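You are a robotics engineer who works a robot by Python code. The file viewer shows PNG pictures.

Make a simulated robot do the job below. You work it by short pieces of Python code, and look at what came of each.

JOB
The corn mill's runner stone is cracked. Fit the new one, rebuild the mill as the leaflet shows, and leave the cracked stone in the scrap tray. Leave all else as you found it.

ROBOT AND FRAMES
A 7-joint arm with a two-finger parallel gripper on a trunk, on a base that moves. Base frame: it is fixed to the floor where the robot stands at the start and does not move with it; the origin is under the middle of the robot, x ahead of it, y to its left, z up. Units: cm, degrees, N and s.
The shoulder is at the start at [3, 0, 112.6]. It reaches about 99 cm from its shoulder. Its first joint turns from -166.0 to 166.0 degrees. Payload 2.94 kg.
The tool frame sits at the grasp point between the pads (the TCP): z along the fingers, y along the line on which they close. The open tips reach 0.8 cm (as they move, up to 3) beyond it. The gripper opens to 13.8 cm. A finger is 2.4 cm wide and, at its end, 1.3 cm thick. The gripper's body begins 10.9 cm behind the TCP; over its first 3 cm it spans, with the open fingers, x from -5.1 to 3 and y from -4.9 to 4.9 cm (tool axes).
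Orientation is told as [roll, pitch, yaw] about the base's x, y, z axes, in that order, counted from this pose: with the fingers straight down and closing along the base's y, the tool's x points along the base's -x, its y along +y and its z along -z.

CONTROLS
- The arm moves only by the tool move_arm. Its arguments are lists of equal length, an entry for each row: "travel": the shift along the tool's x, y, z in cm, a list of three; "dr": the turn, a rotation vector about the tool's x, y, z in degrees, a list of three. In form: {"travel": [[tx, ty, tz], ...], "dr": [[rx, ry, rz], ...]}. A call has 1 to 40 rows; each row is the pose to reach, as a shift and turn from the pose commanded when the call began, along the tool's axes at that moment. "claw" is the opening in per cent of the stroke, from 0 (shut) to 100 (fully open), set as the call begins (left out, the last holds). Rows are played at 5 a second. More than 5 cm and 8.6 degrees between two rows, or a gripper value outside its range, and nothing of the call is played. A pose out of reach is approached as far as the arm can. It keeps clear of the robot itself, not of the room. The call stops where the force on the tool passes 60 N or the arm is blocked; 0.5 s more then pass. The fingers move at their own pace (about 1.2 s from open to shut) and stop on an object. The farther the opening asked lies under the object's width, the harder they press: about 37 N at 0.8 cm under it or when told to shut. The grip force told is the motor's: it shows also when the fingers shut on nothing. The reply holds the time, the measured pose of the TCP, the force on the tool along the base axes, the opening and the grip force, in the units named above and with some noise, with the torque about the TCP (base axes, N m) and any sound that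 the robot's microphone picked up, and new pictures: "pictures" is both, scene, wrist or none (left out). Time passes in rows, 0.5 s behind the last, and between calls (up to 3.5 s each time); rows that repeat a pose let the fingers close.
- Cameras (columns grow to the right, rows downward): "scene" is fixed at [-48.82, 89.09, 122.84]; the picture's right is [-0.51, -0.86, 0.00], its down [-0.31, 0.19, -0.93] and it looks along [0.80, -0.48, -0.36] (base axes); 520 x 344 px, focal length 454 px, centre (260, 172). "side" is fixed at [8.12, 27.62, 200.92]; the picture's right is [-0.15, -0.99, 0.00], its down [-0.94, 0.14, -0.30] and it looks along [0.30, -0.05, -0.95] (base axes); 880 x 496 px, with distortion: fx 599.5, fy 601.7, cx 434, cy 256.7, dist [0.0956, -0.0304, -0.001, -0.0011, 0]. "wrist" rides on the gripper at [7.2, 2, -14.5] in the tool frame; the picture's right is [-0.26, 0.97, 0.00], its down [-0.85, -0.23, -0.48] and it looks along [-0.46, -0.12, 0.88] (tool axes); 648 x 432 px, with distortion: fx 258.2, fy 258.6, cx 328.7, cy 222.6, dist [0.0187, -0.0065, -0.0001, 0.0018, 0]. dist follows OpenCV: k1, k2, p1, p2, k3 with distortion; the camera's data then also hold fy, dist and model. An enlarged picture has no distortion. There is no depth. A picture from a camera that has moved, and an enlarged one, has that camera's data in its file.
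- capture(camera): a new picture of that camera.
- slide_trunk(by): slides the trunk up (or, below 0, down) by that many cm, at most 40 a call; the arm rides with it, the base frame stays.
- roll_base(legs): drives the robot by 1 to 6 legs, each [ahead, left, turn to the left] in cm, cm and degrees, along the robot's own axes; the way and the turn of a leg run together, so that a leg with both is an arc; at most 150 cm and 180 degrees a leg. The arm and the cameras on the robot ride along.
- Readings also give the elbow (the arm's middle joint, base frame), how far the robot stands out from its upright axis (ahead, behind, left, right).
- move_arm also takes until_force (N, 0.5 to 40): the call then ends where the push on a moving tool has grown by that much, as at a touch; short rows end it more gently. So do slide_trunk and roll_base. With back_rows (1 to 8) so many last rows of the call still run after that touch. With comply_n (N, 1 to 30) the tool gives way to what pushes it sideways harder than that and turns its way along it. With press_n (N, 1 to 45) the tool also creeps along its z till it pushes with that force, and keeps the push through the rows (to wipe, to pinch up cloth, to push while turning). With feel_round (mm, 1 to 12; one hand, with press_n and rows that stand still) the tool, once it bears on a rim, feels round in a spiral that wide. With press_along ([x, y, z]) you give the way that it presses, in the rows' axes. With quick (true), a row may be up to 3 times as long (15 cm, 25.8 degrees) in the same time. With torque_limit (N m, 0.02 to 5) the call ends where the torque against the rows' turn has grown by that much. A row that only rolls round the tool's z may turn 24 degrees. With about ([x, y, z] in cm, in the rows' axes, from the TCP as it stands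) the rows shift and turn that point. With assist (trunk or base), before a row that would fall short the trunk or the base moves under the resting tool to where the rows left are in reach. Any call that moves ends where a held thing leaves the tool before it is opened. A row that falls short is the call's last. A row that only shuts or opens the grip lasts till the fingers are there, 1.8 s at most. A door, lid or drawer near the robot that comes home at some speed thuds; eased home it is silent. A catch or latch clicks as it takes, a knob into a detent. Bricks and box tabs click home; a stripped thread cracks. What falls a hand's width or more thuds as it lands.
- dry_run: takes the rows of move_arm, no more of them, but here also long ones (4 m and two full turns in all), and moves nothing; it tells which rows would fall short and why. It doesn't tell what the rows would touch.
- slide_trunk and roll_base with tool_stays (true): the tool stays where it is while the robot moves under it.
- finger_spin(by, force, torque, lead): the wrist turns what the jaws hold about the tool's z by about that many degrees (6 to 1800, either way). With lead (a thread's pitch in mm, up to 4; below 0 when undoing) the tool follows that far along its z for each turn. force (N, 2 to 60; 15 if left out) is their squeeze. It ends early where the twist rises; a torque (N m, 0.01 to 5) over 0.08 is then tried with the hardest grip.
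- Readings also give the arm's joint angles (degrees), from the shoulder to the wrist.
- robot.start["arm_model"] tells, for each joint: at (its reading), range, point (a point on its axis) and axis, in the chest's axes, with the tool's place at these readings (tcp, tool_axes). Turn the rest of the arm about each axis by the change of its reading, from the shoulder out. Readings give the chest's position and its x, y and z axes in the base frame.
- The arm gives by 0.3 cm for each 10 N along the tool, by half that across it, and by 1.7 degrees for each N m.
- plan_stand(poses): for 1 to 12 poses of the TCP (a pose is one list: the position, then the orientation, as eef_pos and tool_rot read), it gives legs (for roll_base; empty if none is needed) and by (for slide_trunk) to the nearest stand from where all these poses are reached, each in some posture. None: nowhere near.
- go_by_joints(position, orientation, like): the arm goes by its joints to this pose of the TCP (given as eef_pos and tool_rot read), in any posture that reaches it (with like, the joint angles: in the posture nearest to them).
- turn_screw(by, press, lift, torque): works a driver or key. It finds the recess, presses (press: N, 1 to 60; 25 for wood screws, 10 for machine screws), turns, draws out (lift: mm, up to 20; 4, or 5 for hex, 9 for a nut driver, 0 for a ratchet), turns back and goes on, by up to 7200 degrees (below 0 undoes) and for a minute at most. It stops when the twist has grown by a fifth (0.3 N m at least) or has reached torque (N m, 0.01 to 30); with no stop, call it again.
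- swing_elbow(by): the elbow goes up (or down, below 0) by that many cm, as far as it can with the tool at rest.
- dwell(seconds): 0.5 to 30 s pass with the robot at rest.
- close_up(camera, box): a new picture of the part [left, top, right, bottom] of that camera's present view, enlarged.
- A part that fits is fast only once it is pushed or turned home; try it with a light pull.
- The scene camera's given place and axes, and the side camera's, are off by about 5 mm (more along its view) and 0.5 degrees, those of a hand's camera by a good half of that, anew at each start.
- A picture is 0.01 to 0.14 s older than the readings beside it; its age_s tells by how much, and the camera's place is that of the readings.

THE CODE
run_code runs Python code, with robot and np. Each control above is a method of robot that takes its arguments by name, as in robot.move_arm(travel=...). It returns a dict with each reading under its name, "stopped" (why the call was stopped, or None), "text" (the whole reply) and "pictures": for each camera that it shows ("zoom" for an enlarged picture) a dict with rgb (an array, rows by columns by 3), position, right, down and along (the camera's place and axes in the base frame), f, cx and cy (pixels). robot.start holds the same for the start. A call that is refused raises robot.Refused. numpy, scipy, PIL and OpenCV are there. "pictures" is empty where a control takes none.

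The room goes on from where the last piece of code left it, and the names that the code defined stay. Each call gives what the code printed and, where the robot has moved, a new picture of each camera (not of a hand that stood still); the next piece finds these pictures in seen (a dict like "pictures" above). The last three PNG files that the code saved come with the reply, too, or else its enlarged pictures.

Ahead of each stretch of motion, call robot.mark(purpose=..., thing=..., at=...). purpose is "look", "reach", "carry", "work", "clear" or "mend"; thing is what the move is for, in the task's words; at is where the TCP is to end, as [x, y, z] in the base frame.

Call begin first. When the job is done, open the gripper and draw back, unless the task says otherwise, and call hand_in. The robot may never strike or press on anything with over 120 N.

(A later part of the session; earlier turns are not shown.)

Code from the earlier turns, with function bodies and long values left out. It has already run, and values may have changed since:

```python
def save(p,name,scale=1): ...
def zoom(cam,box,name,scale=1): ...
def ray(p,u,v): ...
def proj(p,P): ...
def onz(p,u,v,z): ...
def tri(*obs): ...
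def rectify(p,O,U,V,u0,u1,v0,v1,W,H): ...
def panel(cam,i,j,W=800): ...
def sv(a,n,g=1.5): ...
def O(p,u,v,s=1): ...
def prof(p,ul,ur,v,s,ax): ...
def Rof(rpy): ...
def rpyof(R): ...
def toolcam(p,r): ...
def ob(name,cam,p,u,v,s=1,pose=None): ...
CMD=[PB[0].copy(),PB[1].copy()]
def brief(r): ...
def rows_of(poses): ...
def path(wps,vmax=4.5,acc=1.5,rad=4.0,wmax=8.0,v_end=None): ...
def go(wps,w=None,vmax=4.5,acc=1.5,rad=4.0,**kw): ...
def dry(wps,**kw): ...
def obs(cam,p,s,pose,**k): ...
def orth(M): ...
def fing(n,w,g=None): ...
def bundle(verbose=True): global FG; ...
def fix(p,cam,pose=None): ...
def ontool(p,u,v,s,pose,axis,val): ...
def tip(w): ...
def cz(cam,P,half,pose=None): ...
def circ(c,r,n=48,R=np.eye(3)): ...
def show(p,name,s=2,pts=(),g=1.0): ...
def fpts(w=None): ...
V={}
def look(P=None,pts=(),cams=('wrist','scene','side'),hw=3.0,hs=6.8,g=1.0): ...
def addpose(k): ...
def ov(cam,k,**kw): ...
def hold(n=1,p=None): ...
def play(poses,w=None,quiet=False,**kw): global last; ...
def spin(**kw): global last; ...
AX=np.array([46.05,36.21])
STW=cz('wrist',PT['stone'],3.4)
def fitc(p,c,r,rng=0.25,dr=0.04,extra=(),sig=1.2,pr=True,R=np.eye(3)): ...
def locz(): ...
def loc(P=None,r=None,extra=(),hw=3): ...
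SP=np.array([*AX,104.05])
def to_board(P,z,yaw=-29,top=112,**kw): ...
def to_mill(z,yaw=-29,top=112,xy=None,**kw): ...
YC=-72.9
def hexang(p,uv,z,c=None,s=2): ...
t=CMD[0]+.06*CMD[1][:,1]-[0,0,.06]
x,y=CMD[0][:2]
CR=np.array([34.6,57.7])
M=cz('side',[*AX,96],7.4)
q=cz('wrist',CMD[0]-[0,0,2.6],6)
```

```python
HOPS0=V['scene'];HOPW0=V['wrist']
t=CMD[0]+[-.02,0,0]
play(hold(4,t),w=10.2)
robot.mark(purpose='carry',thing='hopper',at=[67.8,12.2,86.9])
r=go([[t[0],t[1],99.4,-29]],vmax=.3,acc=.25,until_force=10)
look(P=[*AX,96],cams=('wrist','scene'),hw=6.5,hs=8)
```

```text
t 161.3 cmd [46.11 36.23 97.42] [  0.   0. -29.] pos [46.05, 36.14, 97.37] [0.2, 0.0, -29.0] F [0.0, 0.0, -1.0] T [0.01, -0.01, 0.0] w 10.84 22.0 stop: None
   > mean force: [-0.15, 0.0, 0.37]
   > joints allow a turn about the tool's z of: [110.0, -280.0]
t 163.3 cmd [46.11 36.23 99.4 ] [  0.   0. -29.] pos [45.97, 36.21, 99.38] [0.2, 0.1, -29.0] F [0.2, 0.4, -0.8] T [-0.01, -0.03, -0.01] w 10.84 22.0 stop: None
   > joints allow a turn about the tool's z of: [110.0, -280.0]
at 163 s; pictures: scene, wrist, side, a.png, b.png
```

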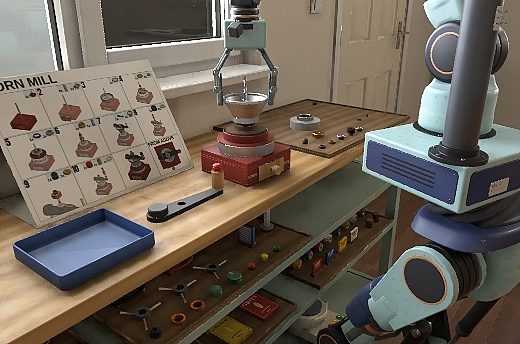

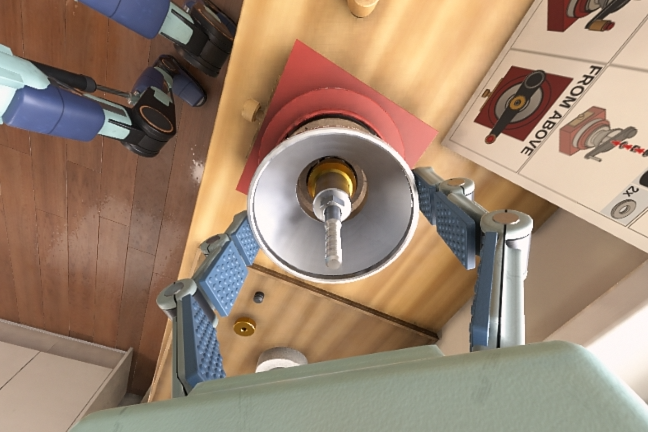

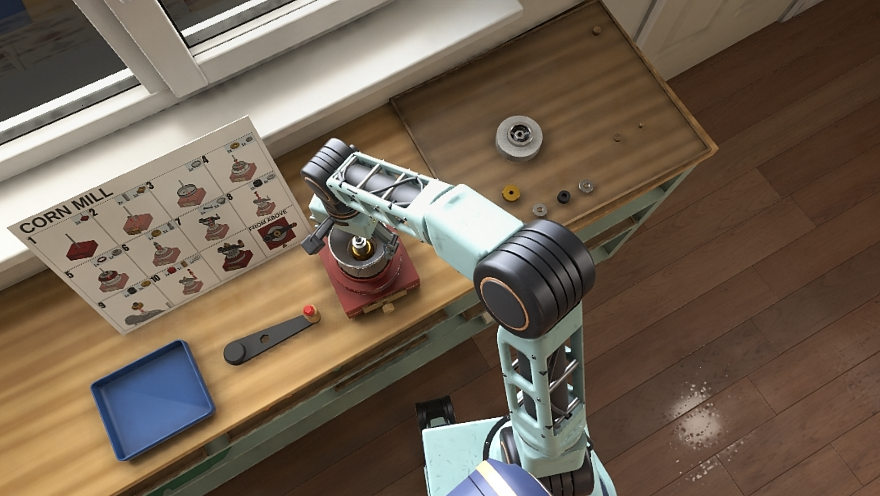

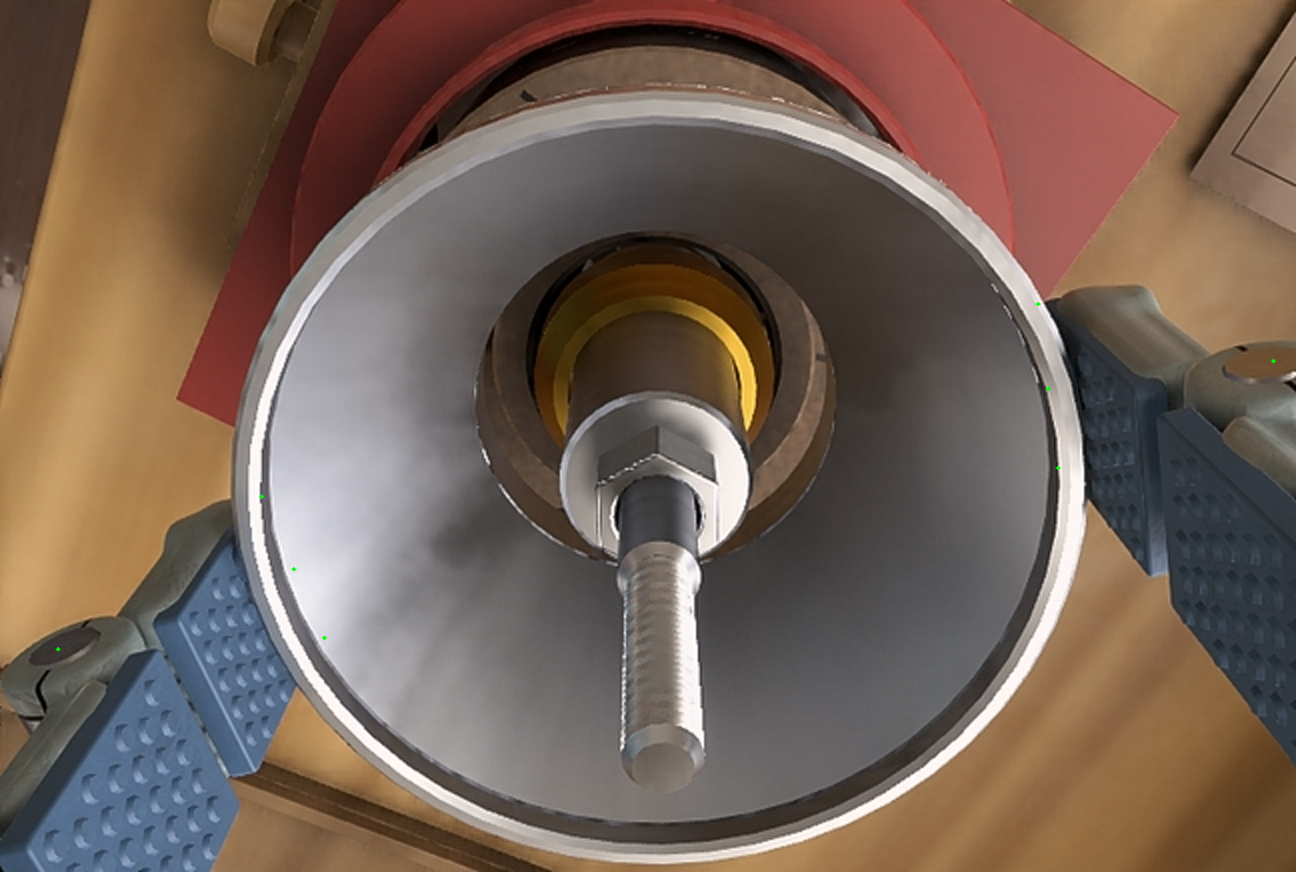

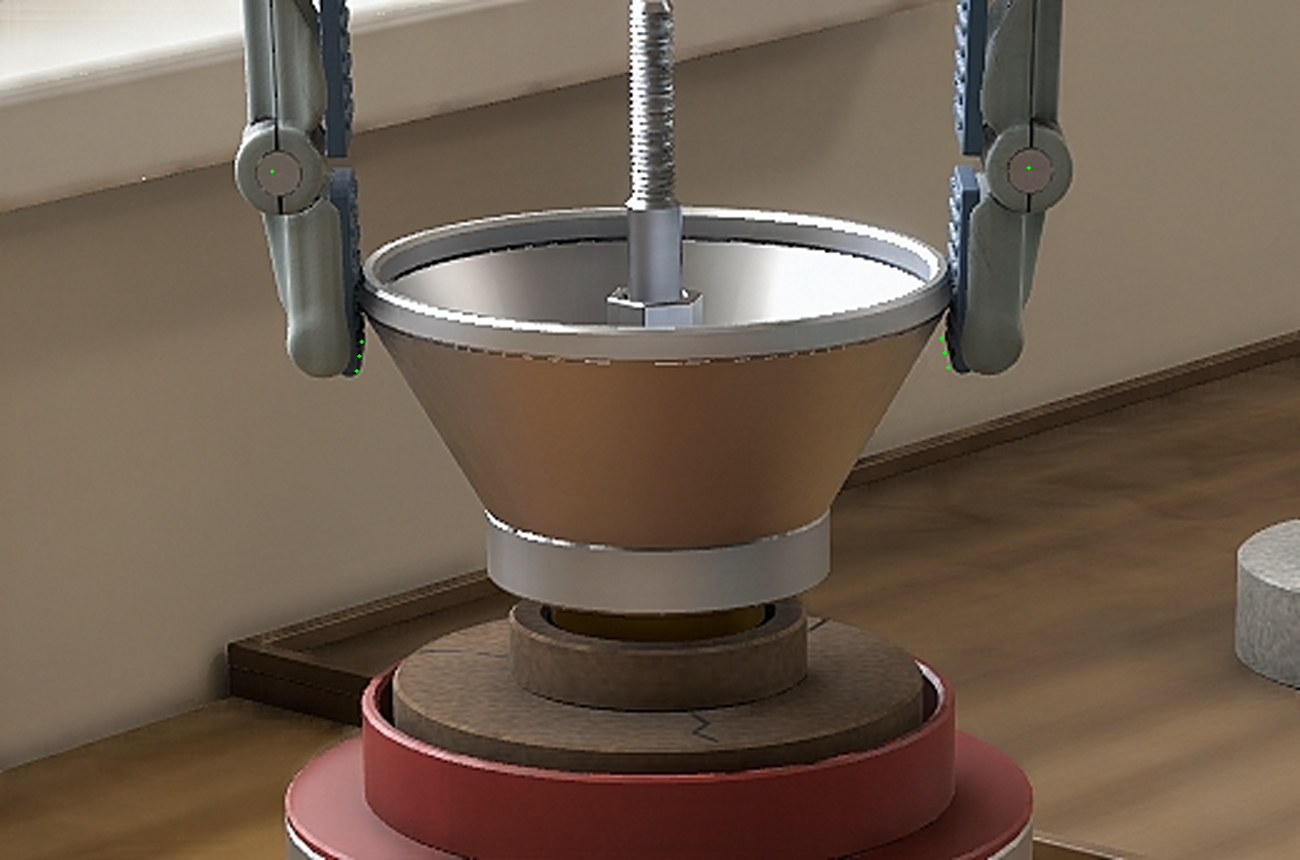

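```python
HP=np.array([67.8,12.2]);x,y=CMD[0][:2]
wp=[[x,y,115.5,-29,3],[*HP,113,-29],[*HP,87.6,-29,3]]
dry(wp,rad=5)
go(wp,rad=5,acc=1.2)
go([[*HP,86.3,-29]],vmax=0.14,until_force=3)
print(locz())
look(P=CMD[0]-[0,0,1.5],cams=('wrist','scene'),hw=6.5,hs=8)
M=cz('scene',[*AX,96],7);show(M,'c.png',2.5);TUBES0=M
```

```text
24 every row is in reach
t 168.5 cmd [67.8 12.2 87.6] [  0.   0. -29.] pos [67.8, 12.12, 87.56] [0.2, 0.1, -29.0] F [-0.1, 0.2, -1.2] T [-0.02, 0.02, 0.02] w 10.84 22.1 stop: None
   > joints allow a turn about the tool's z of: [170.0, -230.0]
t 170.9 cmd [67.8  12.2  86.82] [  0.   0. -29.] pos [67.62, 12.2, 86.82] [0.2, 0.0, -29.0] F [-0.1, 0.0, 0.2] T [0.03, -0.01, -0.05] w 10.84 22.2 stop: stopped in row 9: the force on the tool changed by as much as was asked; the commanded pose now lies on the row's line, as far along as the tool got
   > joints allow a turn about the tool's z of: [170.0, -230.0]
   > stopped in row 9: the force on the tool changed by as much as was asked; the commanded pose now lies on the row's line, as far along as the tool got
joints dy,dz [-0.17 -0.1  -0.08 -0.17] [-0.02 -0.03 -0.05 -0.05]
[-0.06 -0.11 -0.04]
at 171 s; pictures: scene, wrist, side, a.png, b.png, c.png
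```

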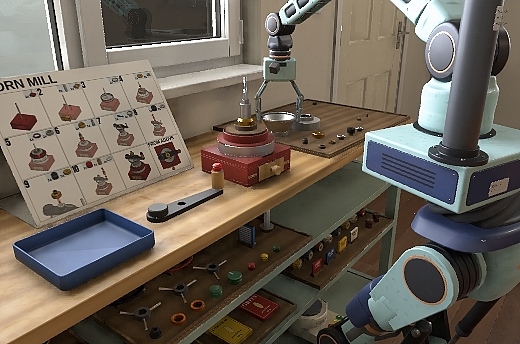

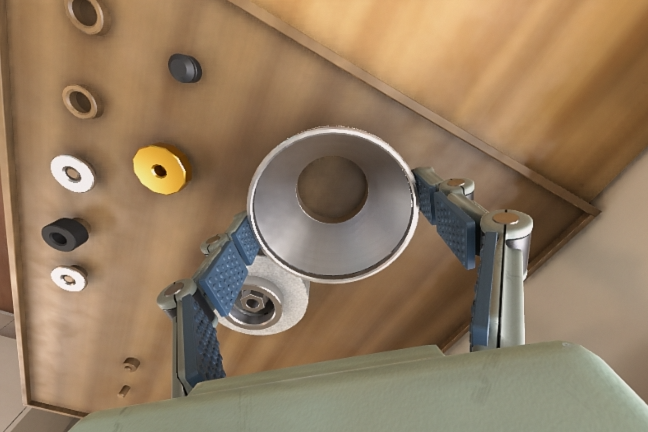

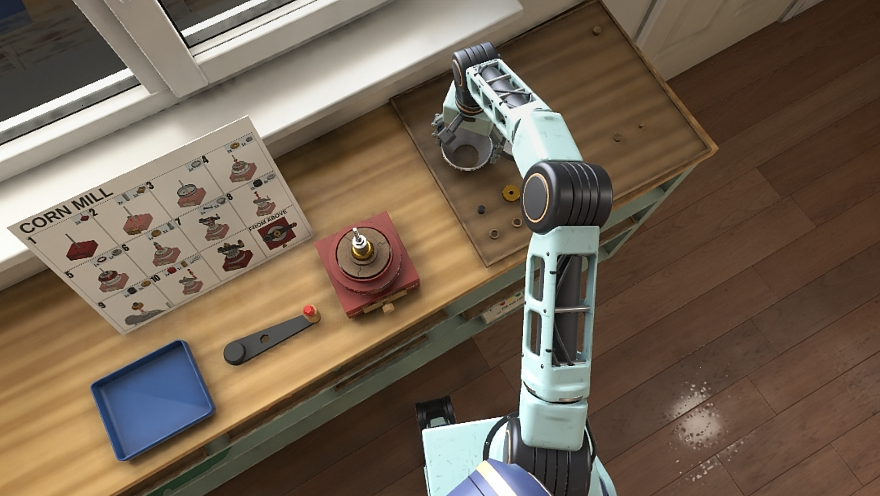

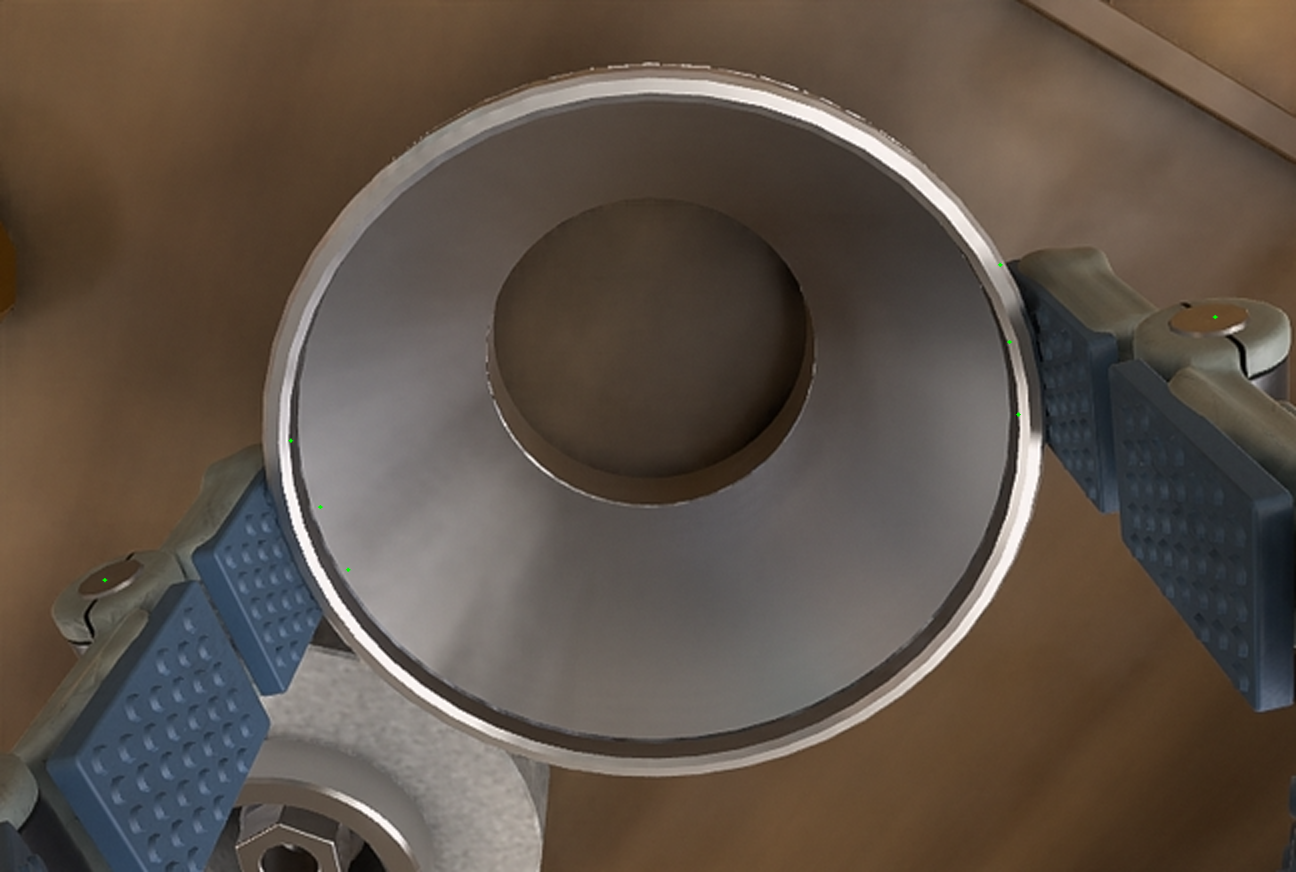

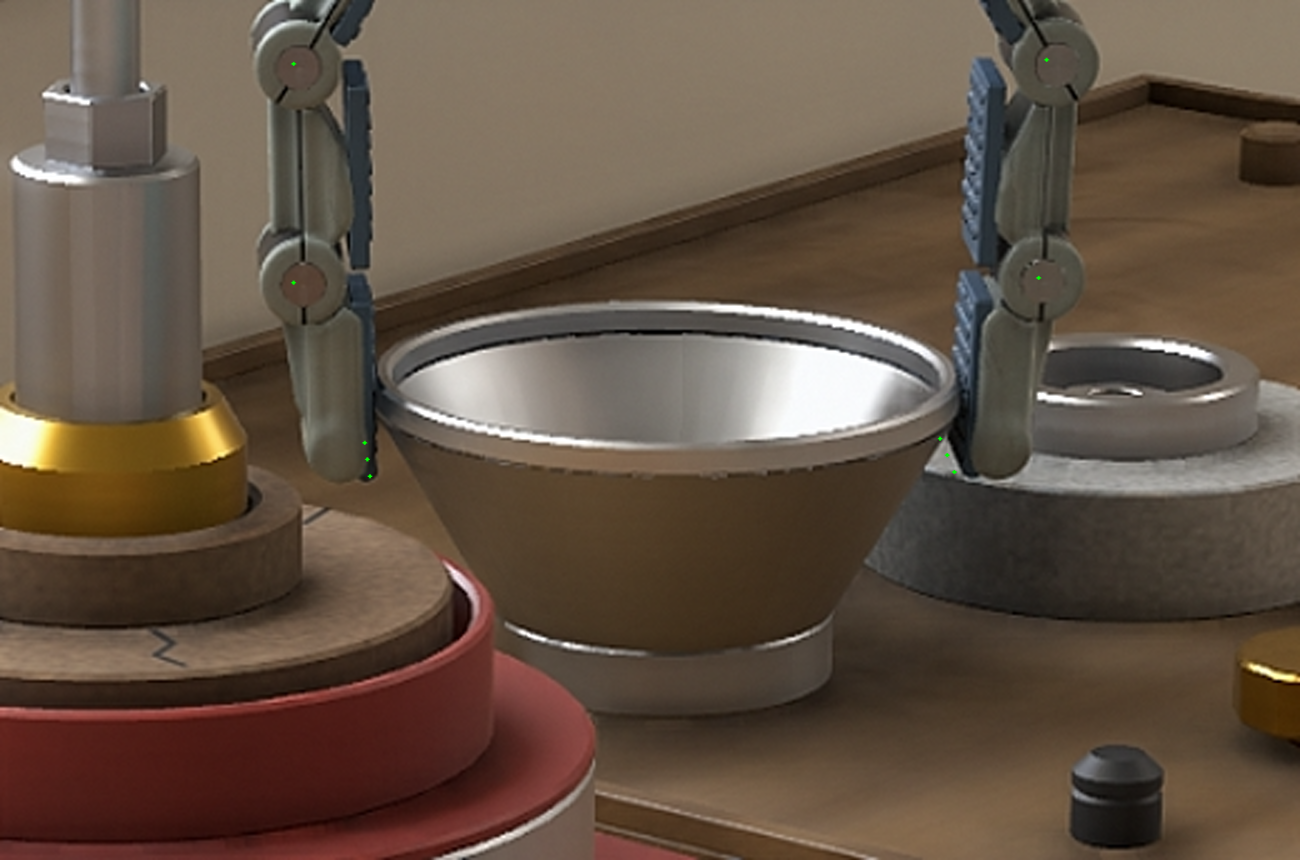

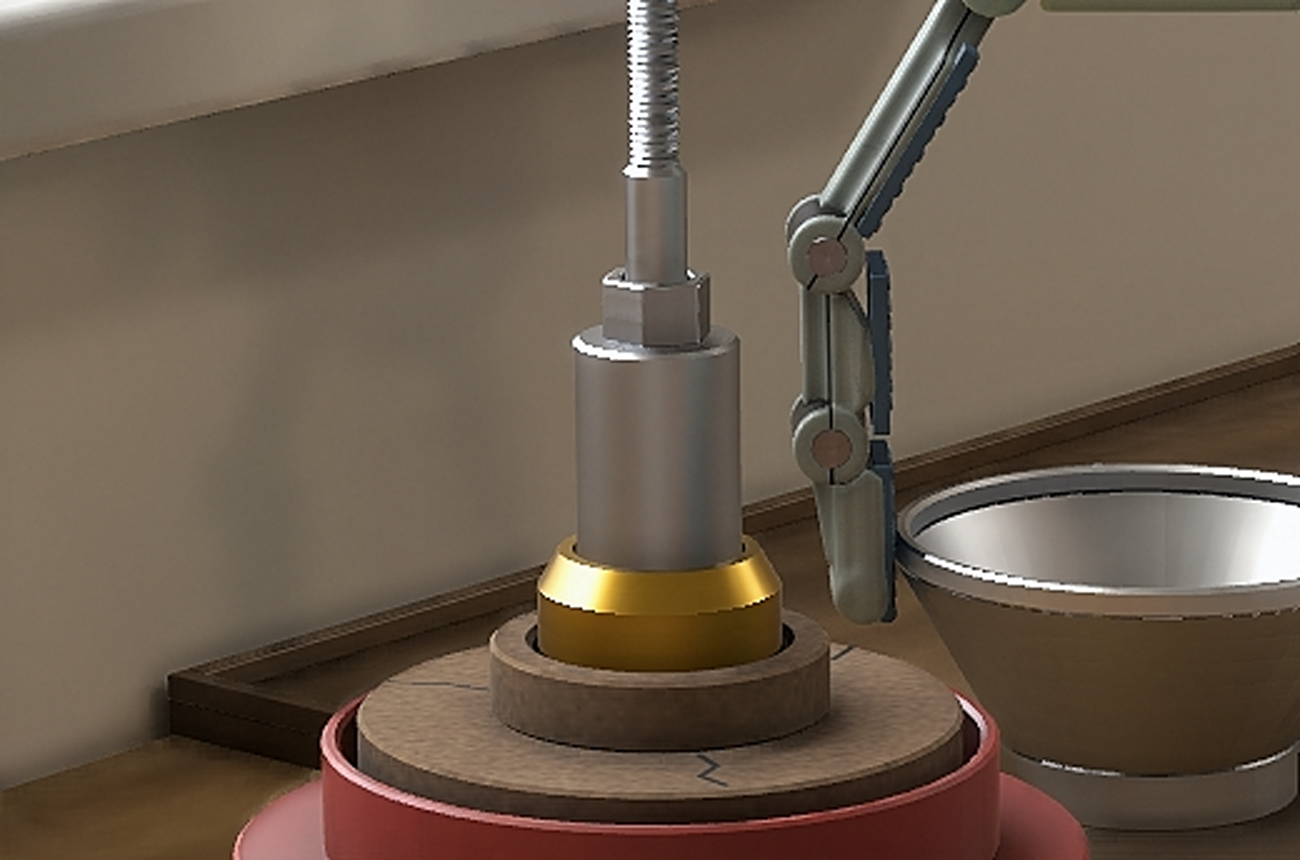

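```python
for n,a in dict(hextop=(603,709,277),sh=(573,739,343),ringtop=(557,760,549),ringsh=(537,781,584),coltop=(489,829,645),colbot=(492,829,706),st=(356,963,715)).items(): print(n,prof(TUBES0,*a,2.5,AX))
OLD=cz('side',[*AX,94],7.4);show(OLD,'c.png',1.5)
robot.mark(purpose='clear',thing='hopper',at=[67.8,12.2,90.5])
play(hold(2)+path([[*HP,90.5,-29]]),w=12.0)
robot.mark(purpose='reach',thing='drive sleeve with brass ring',at=[*map(float,AX),97.9])
go([[*HP,99,-29],[54,27.5,111.5,-29],[*AX,112,-29],[*AX,97.9,-29,2.2]],w=4.4,rad=5)
loc(SP,.3)
look(P=[*AX,97],cams=('wrist','scene'),hw=3.5,pts=[circ([*AX,97.6],1.33)])
TB=fitc(V['wrist'],[*AX,97.6],1.33,extra=[(.1,1.23)])
```

```text
hextop ('dia 1.71', array([46.05, 36.21, 98.63]))
sh ('dia 2.69', array([46.05, 36.22, 97.55]))
ringtop ('dia 3.32', array([46.05, 36.21, 94.13]))
ringsh ('dia 4.00', array([46.05, 36.21, 93.54]))
coltop ('dia 5.59', array([46.05, 36.21, 92.51]))
colbot ('dia 5.56', array([46.04, 36.2 , 91.47]))
st ('dia 10.03', array([46.05, 36.21, 91.31]))
t 172.8 cmd [67.8 12.2 90.5] [  0.   0. -29.] pos [67.67, 12.2, 90.41] [0.2, 0.0, -29.0] F [0.3, 0.5, -0.2] T [-0.01, 0.0, 0.04] w 12.02 0.0 stop: None
   > joints allow a turn about the tool's z of: [170.0, -230.0]
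t 177.4 cmd [46.05 36.21 97.9 ] [  0.   0. -29.] pos [45.84, 36.07, 97.79] [0.1, 0.0, -29.0] F [0.2, 0.9, -0.2] T [-0.05, 0.02, 0.03] w 4.45 0.0 stop: None
   > joints allow a turn about the tool's z of: [110.0, -280.0]
joints dy,dz [-0.31 -0.24 -0.21 -0.35] [-0.14 -0.15 -0.16 -0.16]
fit [ 46.02  36.2  104.05] d [-0.03 -0.01] r 0.290 score 2.59
hand at [45.94 35.98 97.75] shift [-0.11 -0.23 -0.15]
fit [46.05 36.21 97.6 ] d [-0. -0.] r 1.353 score 8.36
at 177 s; pictures: scene, wrist, side, c.png, a.png, b.png
```

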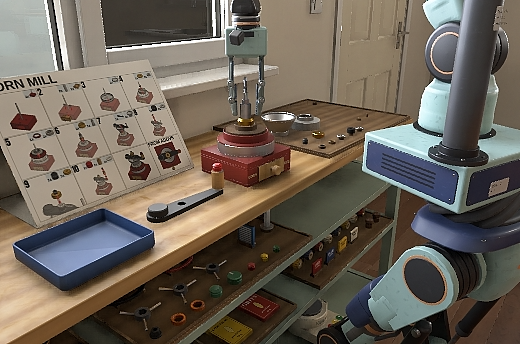

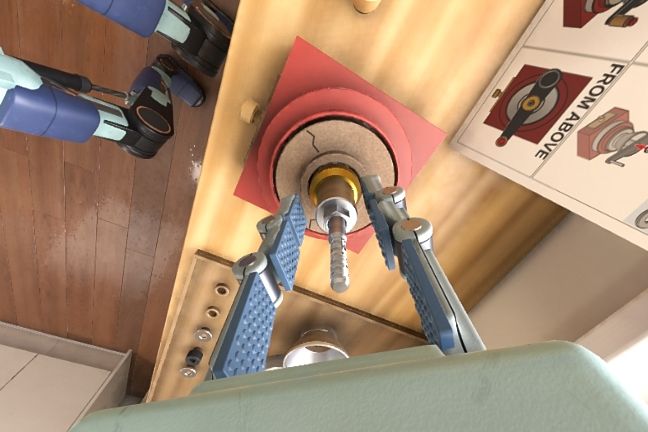

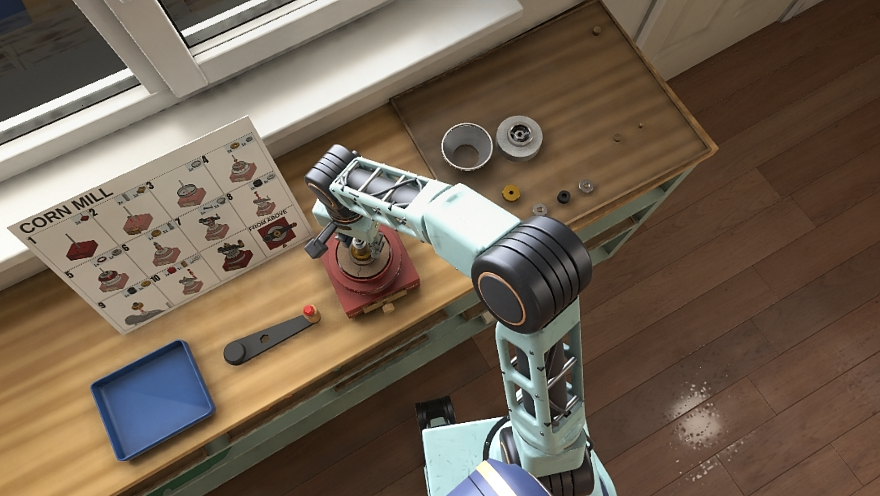

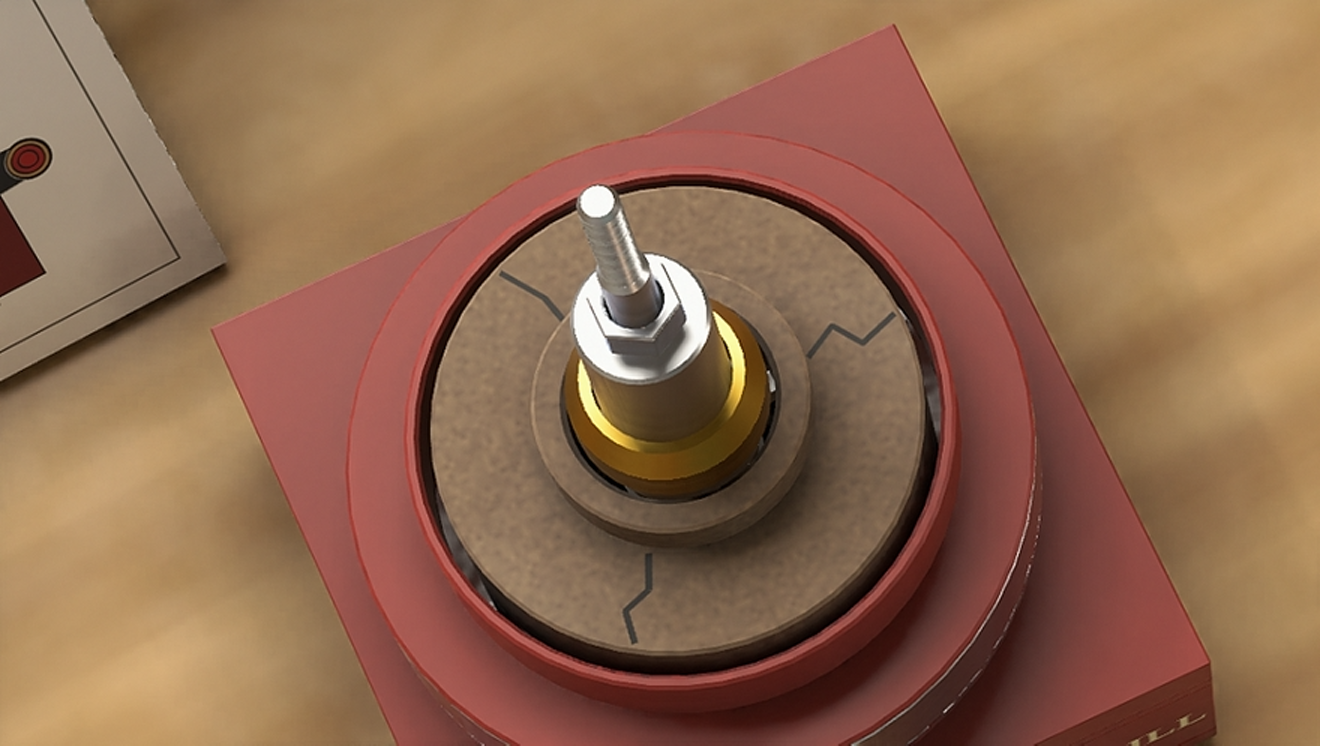

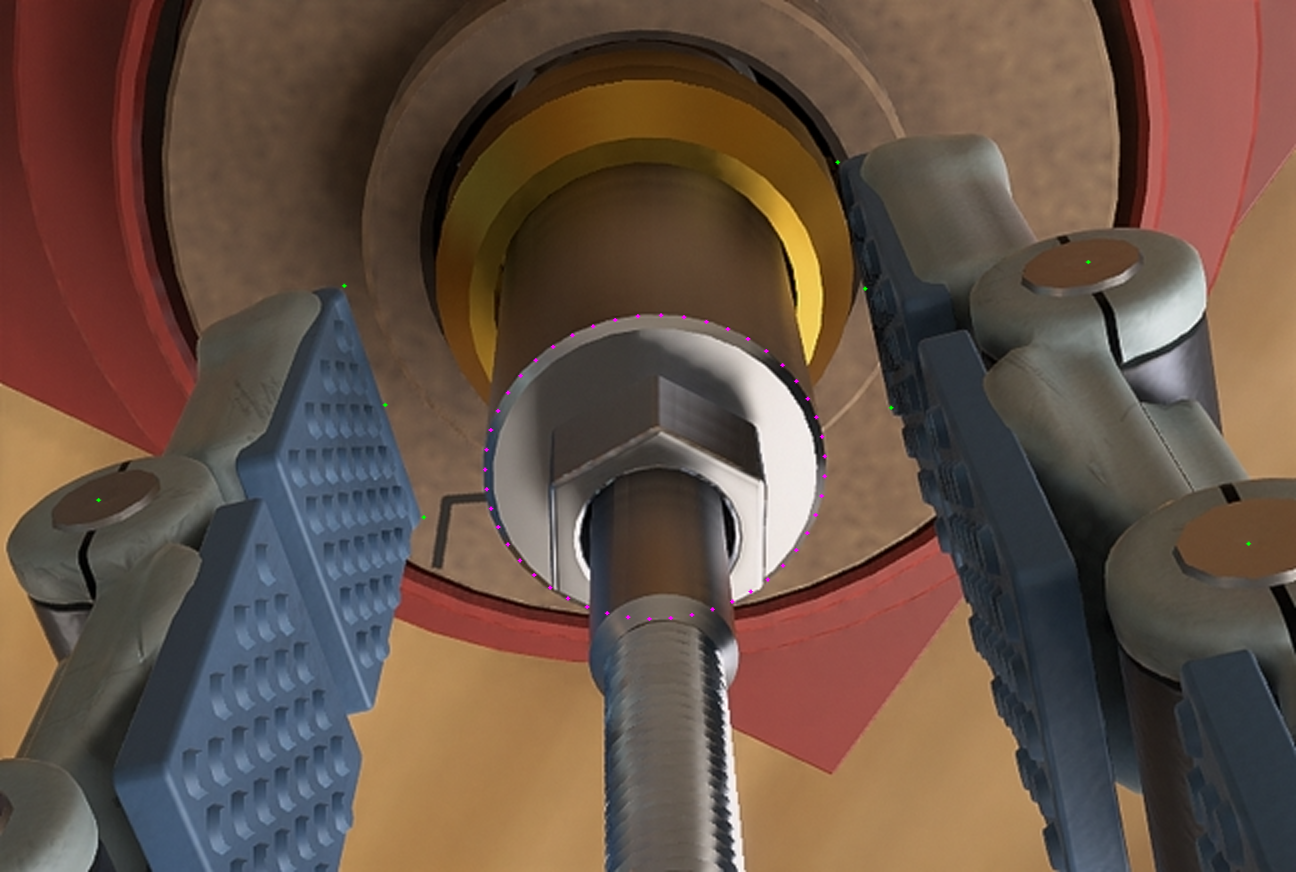

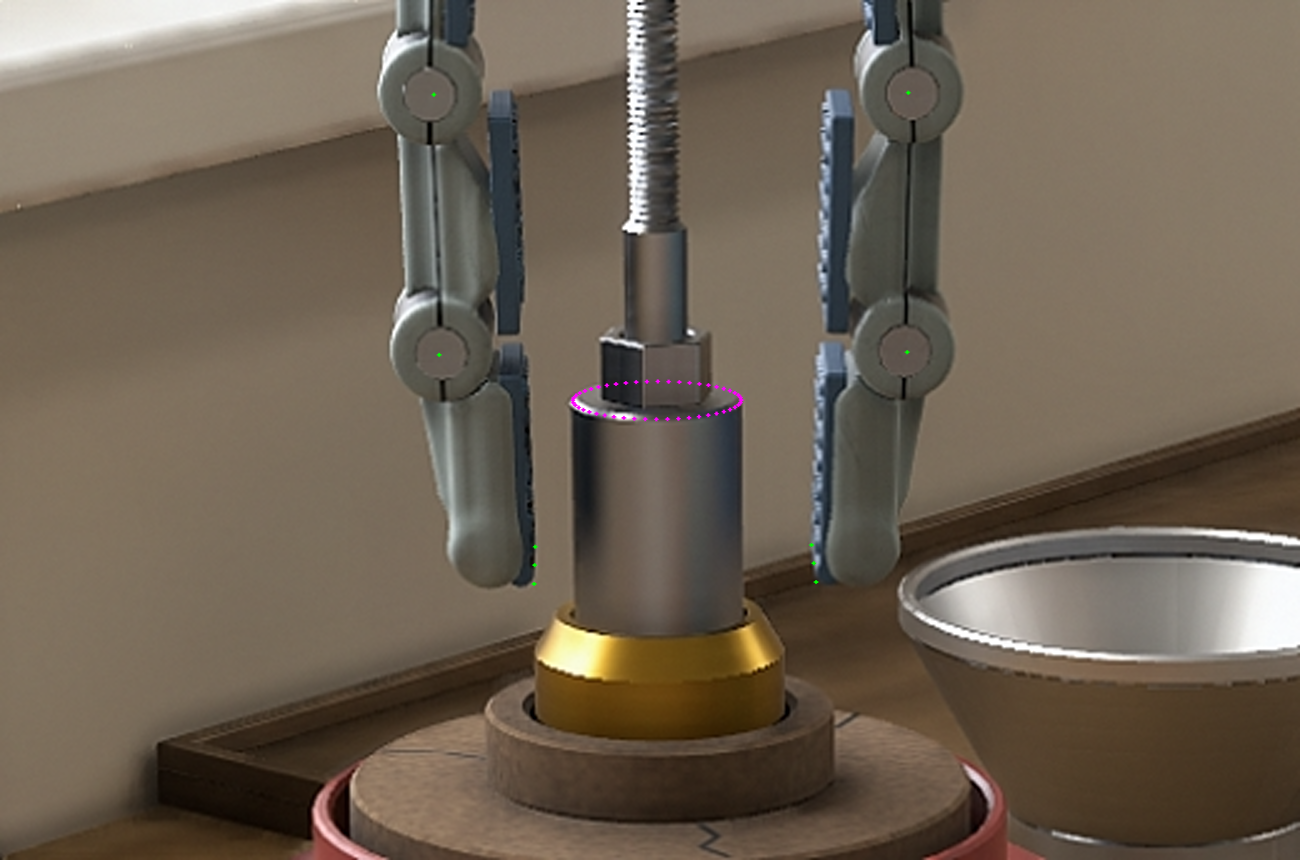

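```python
def corr(target,dead=.07):
    """commanded xy for a small correction: the arm overshoots such steps a little"""
    e=np.array(target[:2])-CMD[0][:2];n=np.linalg.norm(e)
    return CMD[0][:2]+e*max(0.35,(n-dead)/n) if n>.035 else CMD[0][:2].copy()
t=corr(AX)
play(hold(1,[*t,97.75]),w=3.4)
loc(SP,.3)
if np.linalg.norm(CMD[0][:2]-AX)<.12:
    t=corr(AX)
    play(hold(3,[*t,CMD[0][2]]),w=1.95);ZT=CMD[0][2]
    robot.mark(purpose='carry',thing='drive sleeve with brass ring',at=[51.5,21,86.7])
    r=go([[*t,100.2,-29]],vmax=.3,acc=.25,until_force=10)
    loc(SP,.3)
look(P=[*AX,97],cams=('wrist','scene'),hw=3.5)
```

```text
t 178.1 cmd [46.02 36.15 97.75] [  0.   0. -29.] pos [46.06, 36.22, 97.78] [0.1, 0.0, -29.0] F [-0.7, 0.3, 0.0] T [-0.01, 0.0, 0.0] w 3.41 0.0 stop: None
   > joints allow a turn about the tool's z of: [110.0, -280.0]
joints dy,dz [ 0.02  0.08  0.12 -0.05] [ 0.02  0.07  0.   -0.01]
fit [ 46.01  36.22 104.05] d [-0.04  0.01] r 0.291 score 2.76
hand at [46.08 36.17 97.77] shift [0.06 0.03 0.02]
t 179.3 cmd [46.07 36.19 97.77] [  0.   0. -29.] pos [46.08, 36.26, 97.79] [0.1, 0.0, -29.0] F [-0.1, 0.2, -0.4] T [0.01, 0.02, -0.01] w 2.65 28.8 stop: None
   > mean force: [-0.34, 0.03, 0.02]
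   > joints allow a turn about the tool's z of: [110.0, -280.0]
t 181.7 cmd [ 46.07  36.19 100.2 ] [  0.   0. -29.] pos [46.02, 36.33, 100.24] [0.1, 0.0, -29.0] F [0.1, -2.7, -2.1] T [0.02, 0.01, 0.0] w 2.65 28.5 stop: None
   > joints allow a turn about the tool's z of: [110.0, -280.0]
joints dy,dz [-0.02  0.16  0.09  0.01] [-0.04 -0.01 -0.09 -0.07]
fit [ 46.06  36.22 104.05] d [0.01 0.01] r 0.292 score 3.32
hand at [ 46.09  36.23 100.15] shift [ 0.02  0.05 -0.05]
at 182 s; pictures: scene, wrist, side, a.png, b.png
```

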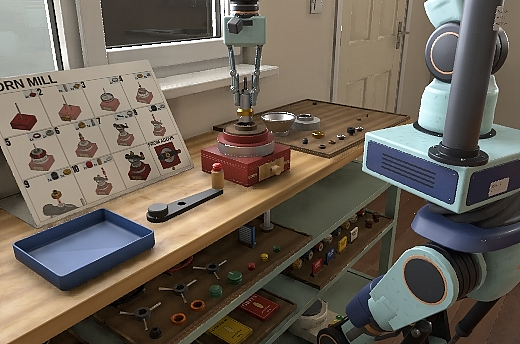

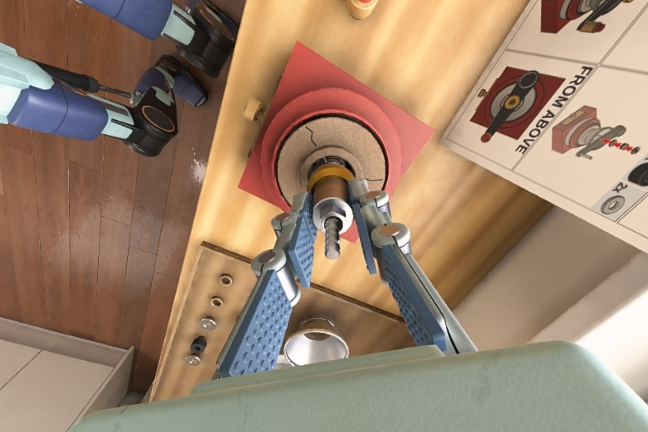

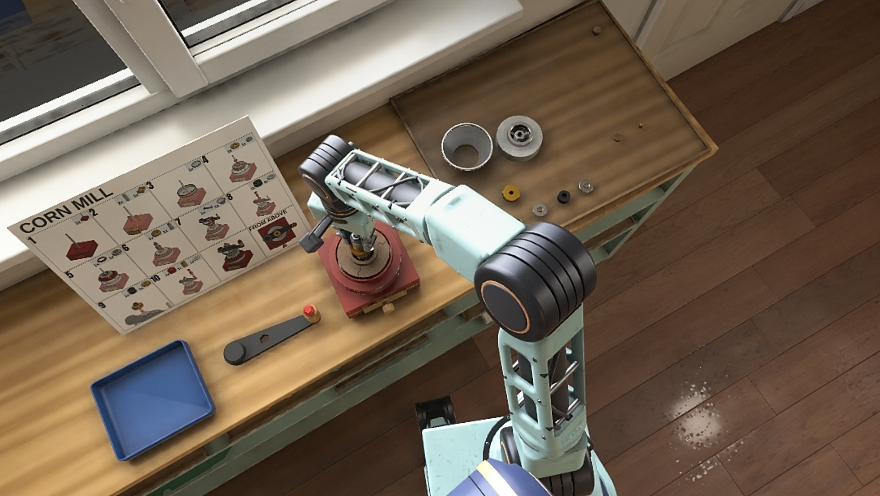

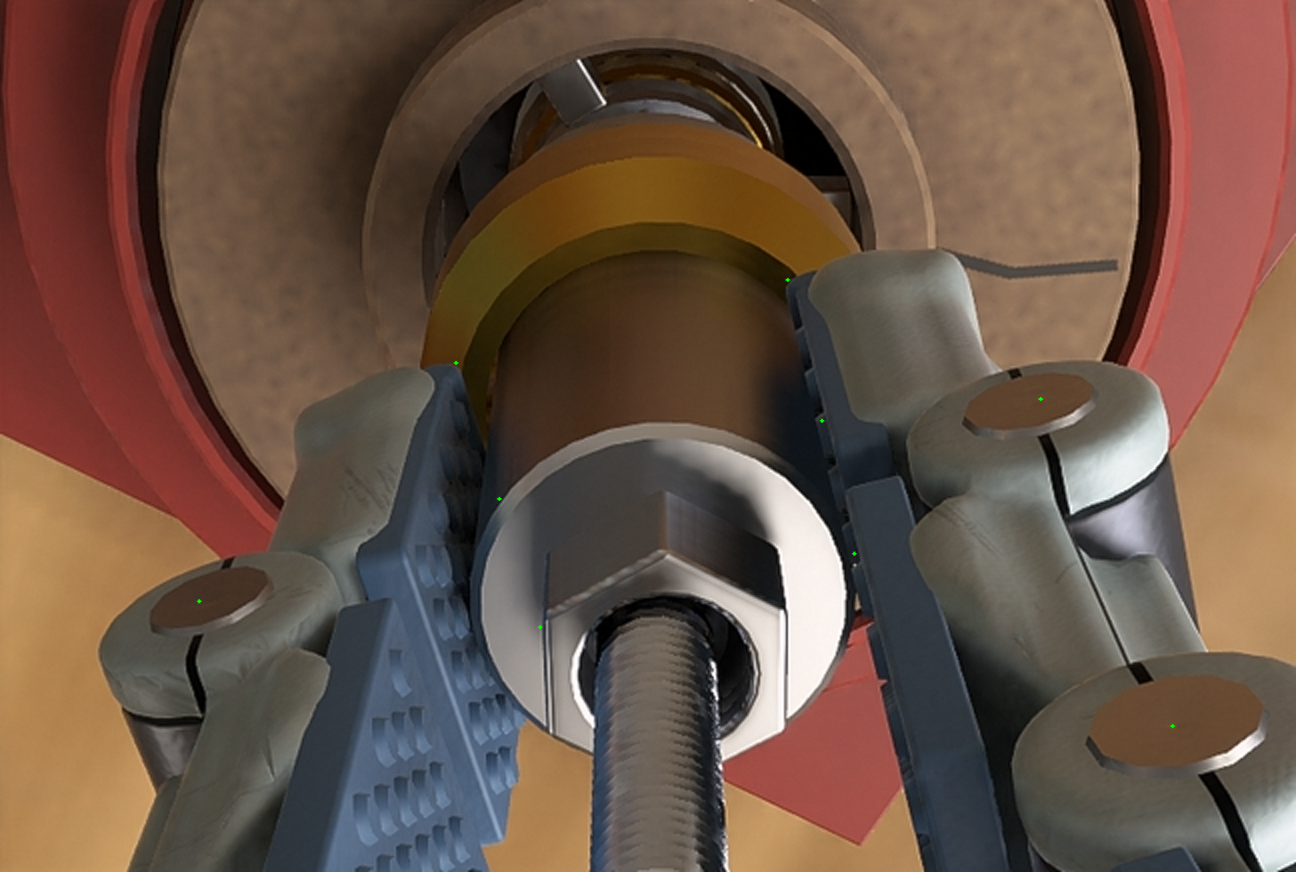

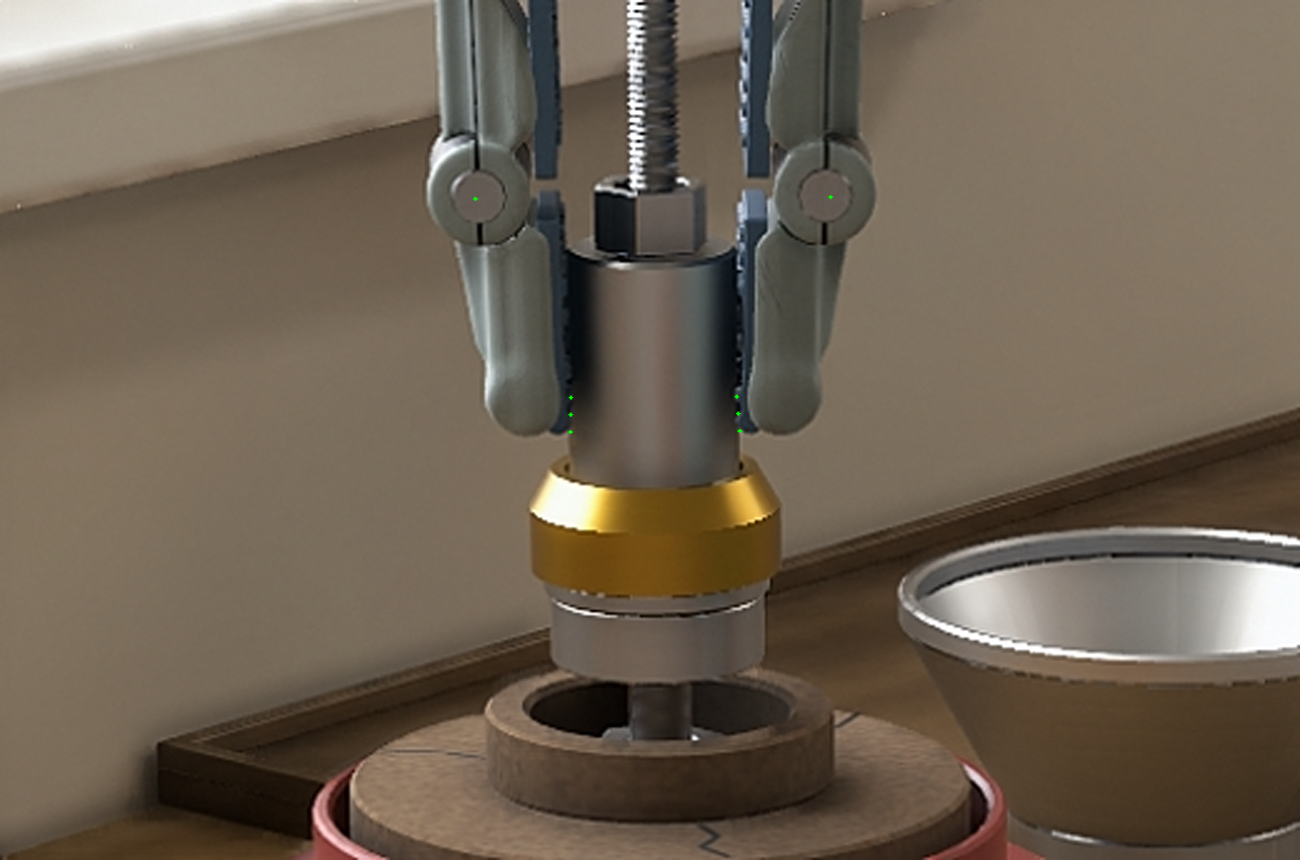

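```python
print(prof(V['scene'],551,765,658,2.5,AX))
x,y=CMD[0][:2]+[-.015,-.04];TP=np.array([51.5,21.0])
r=go([[x,y,101,-29],[x,y,111.4,-29]],vmax=.5,acc=.25,until_force=10,rad=.01)
if not r['stopped']:
    go([[x,y,114.5,-29],[*TP,112,-29],[*TP,87.5,-29,3]],rad=5,acc=1.2)
    go([[*TP,86.2,-29]],vmax=0.14,until_force=3)
    print(locz())
look(P=CMD[0]-[0,0,2],cams=('wrist','scene'),hw=3.5)
OLD=cz('side',[*AX,94],7.4);show(OLD,'c.png',1.5,[circ(SP,.3)])
```

```text
('dia 3.43', array([46.06, 36.22, 93.4 ]))
t 187.2 cmd [ 46.08  36.19 111.4 ] [  0.   0. -29.] pos [46.08, 36.3, 111.47] [0.1, 0.0, -29.0] F [-0.8, 0.7, -1.9] T [0.0, 0.0, 0.02] w 2.65 29.4 stop: None
   > joints allow a turn about the tool's z of: [110.0, -280.0]
t 190.9 cmd [51.5 21.  87.5] [  0.   0. -29.] pos [51.47, 20.93, 87.58] [0.1, 0.0, -29.0] F [0.5, 0.2, -1.7] T [-0.04, 0.0, -0.01] w 2.65 29.1 stop: None
   > joints allow a turn about the tool's z of: [180.0, -260.0]
t 193.3 cmd [51.5  21.   86.79] [  0.   0. -29.] pos [51.33, 21.14, 86.79] [0.2, 0.0, -29.0] F [-0.2, 0.3, -0.2] T [0.05, -0.04, 0.03] w 2.65 28.8 stop: stopped in row 9: the force on the tool changed by as much as was asked; the commanded pose now lies on the row's line, as far along as the tool got
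   > joints allow a turn about the tool's z of: [180.0, -260.0]
   > stopped in row 9: the force on the tool changed by as much as was asked; the commanded pose now lies on the row's line, as far along as the tool got
joints dy,dz [-0.03  0.08  0.05 -0.03] [ 0.02 -0.01 -0.03 -0.09]
[ 0.01  0.02 -0.03]
at 193 s; pictures: scene, wrist, side, a.png, b.png, c.png
```

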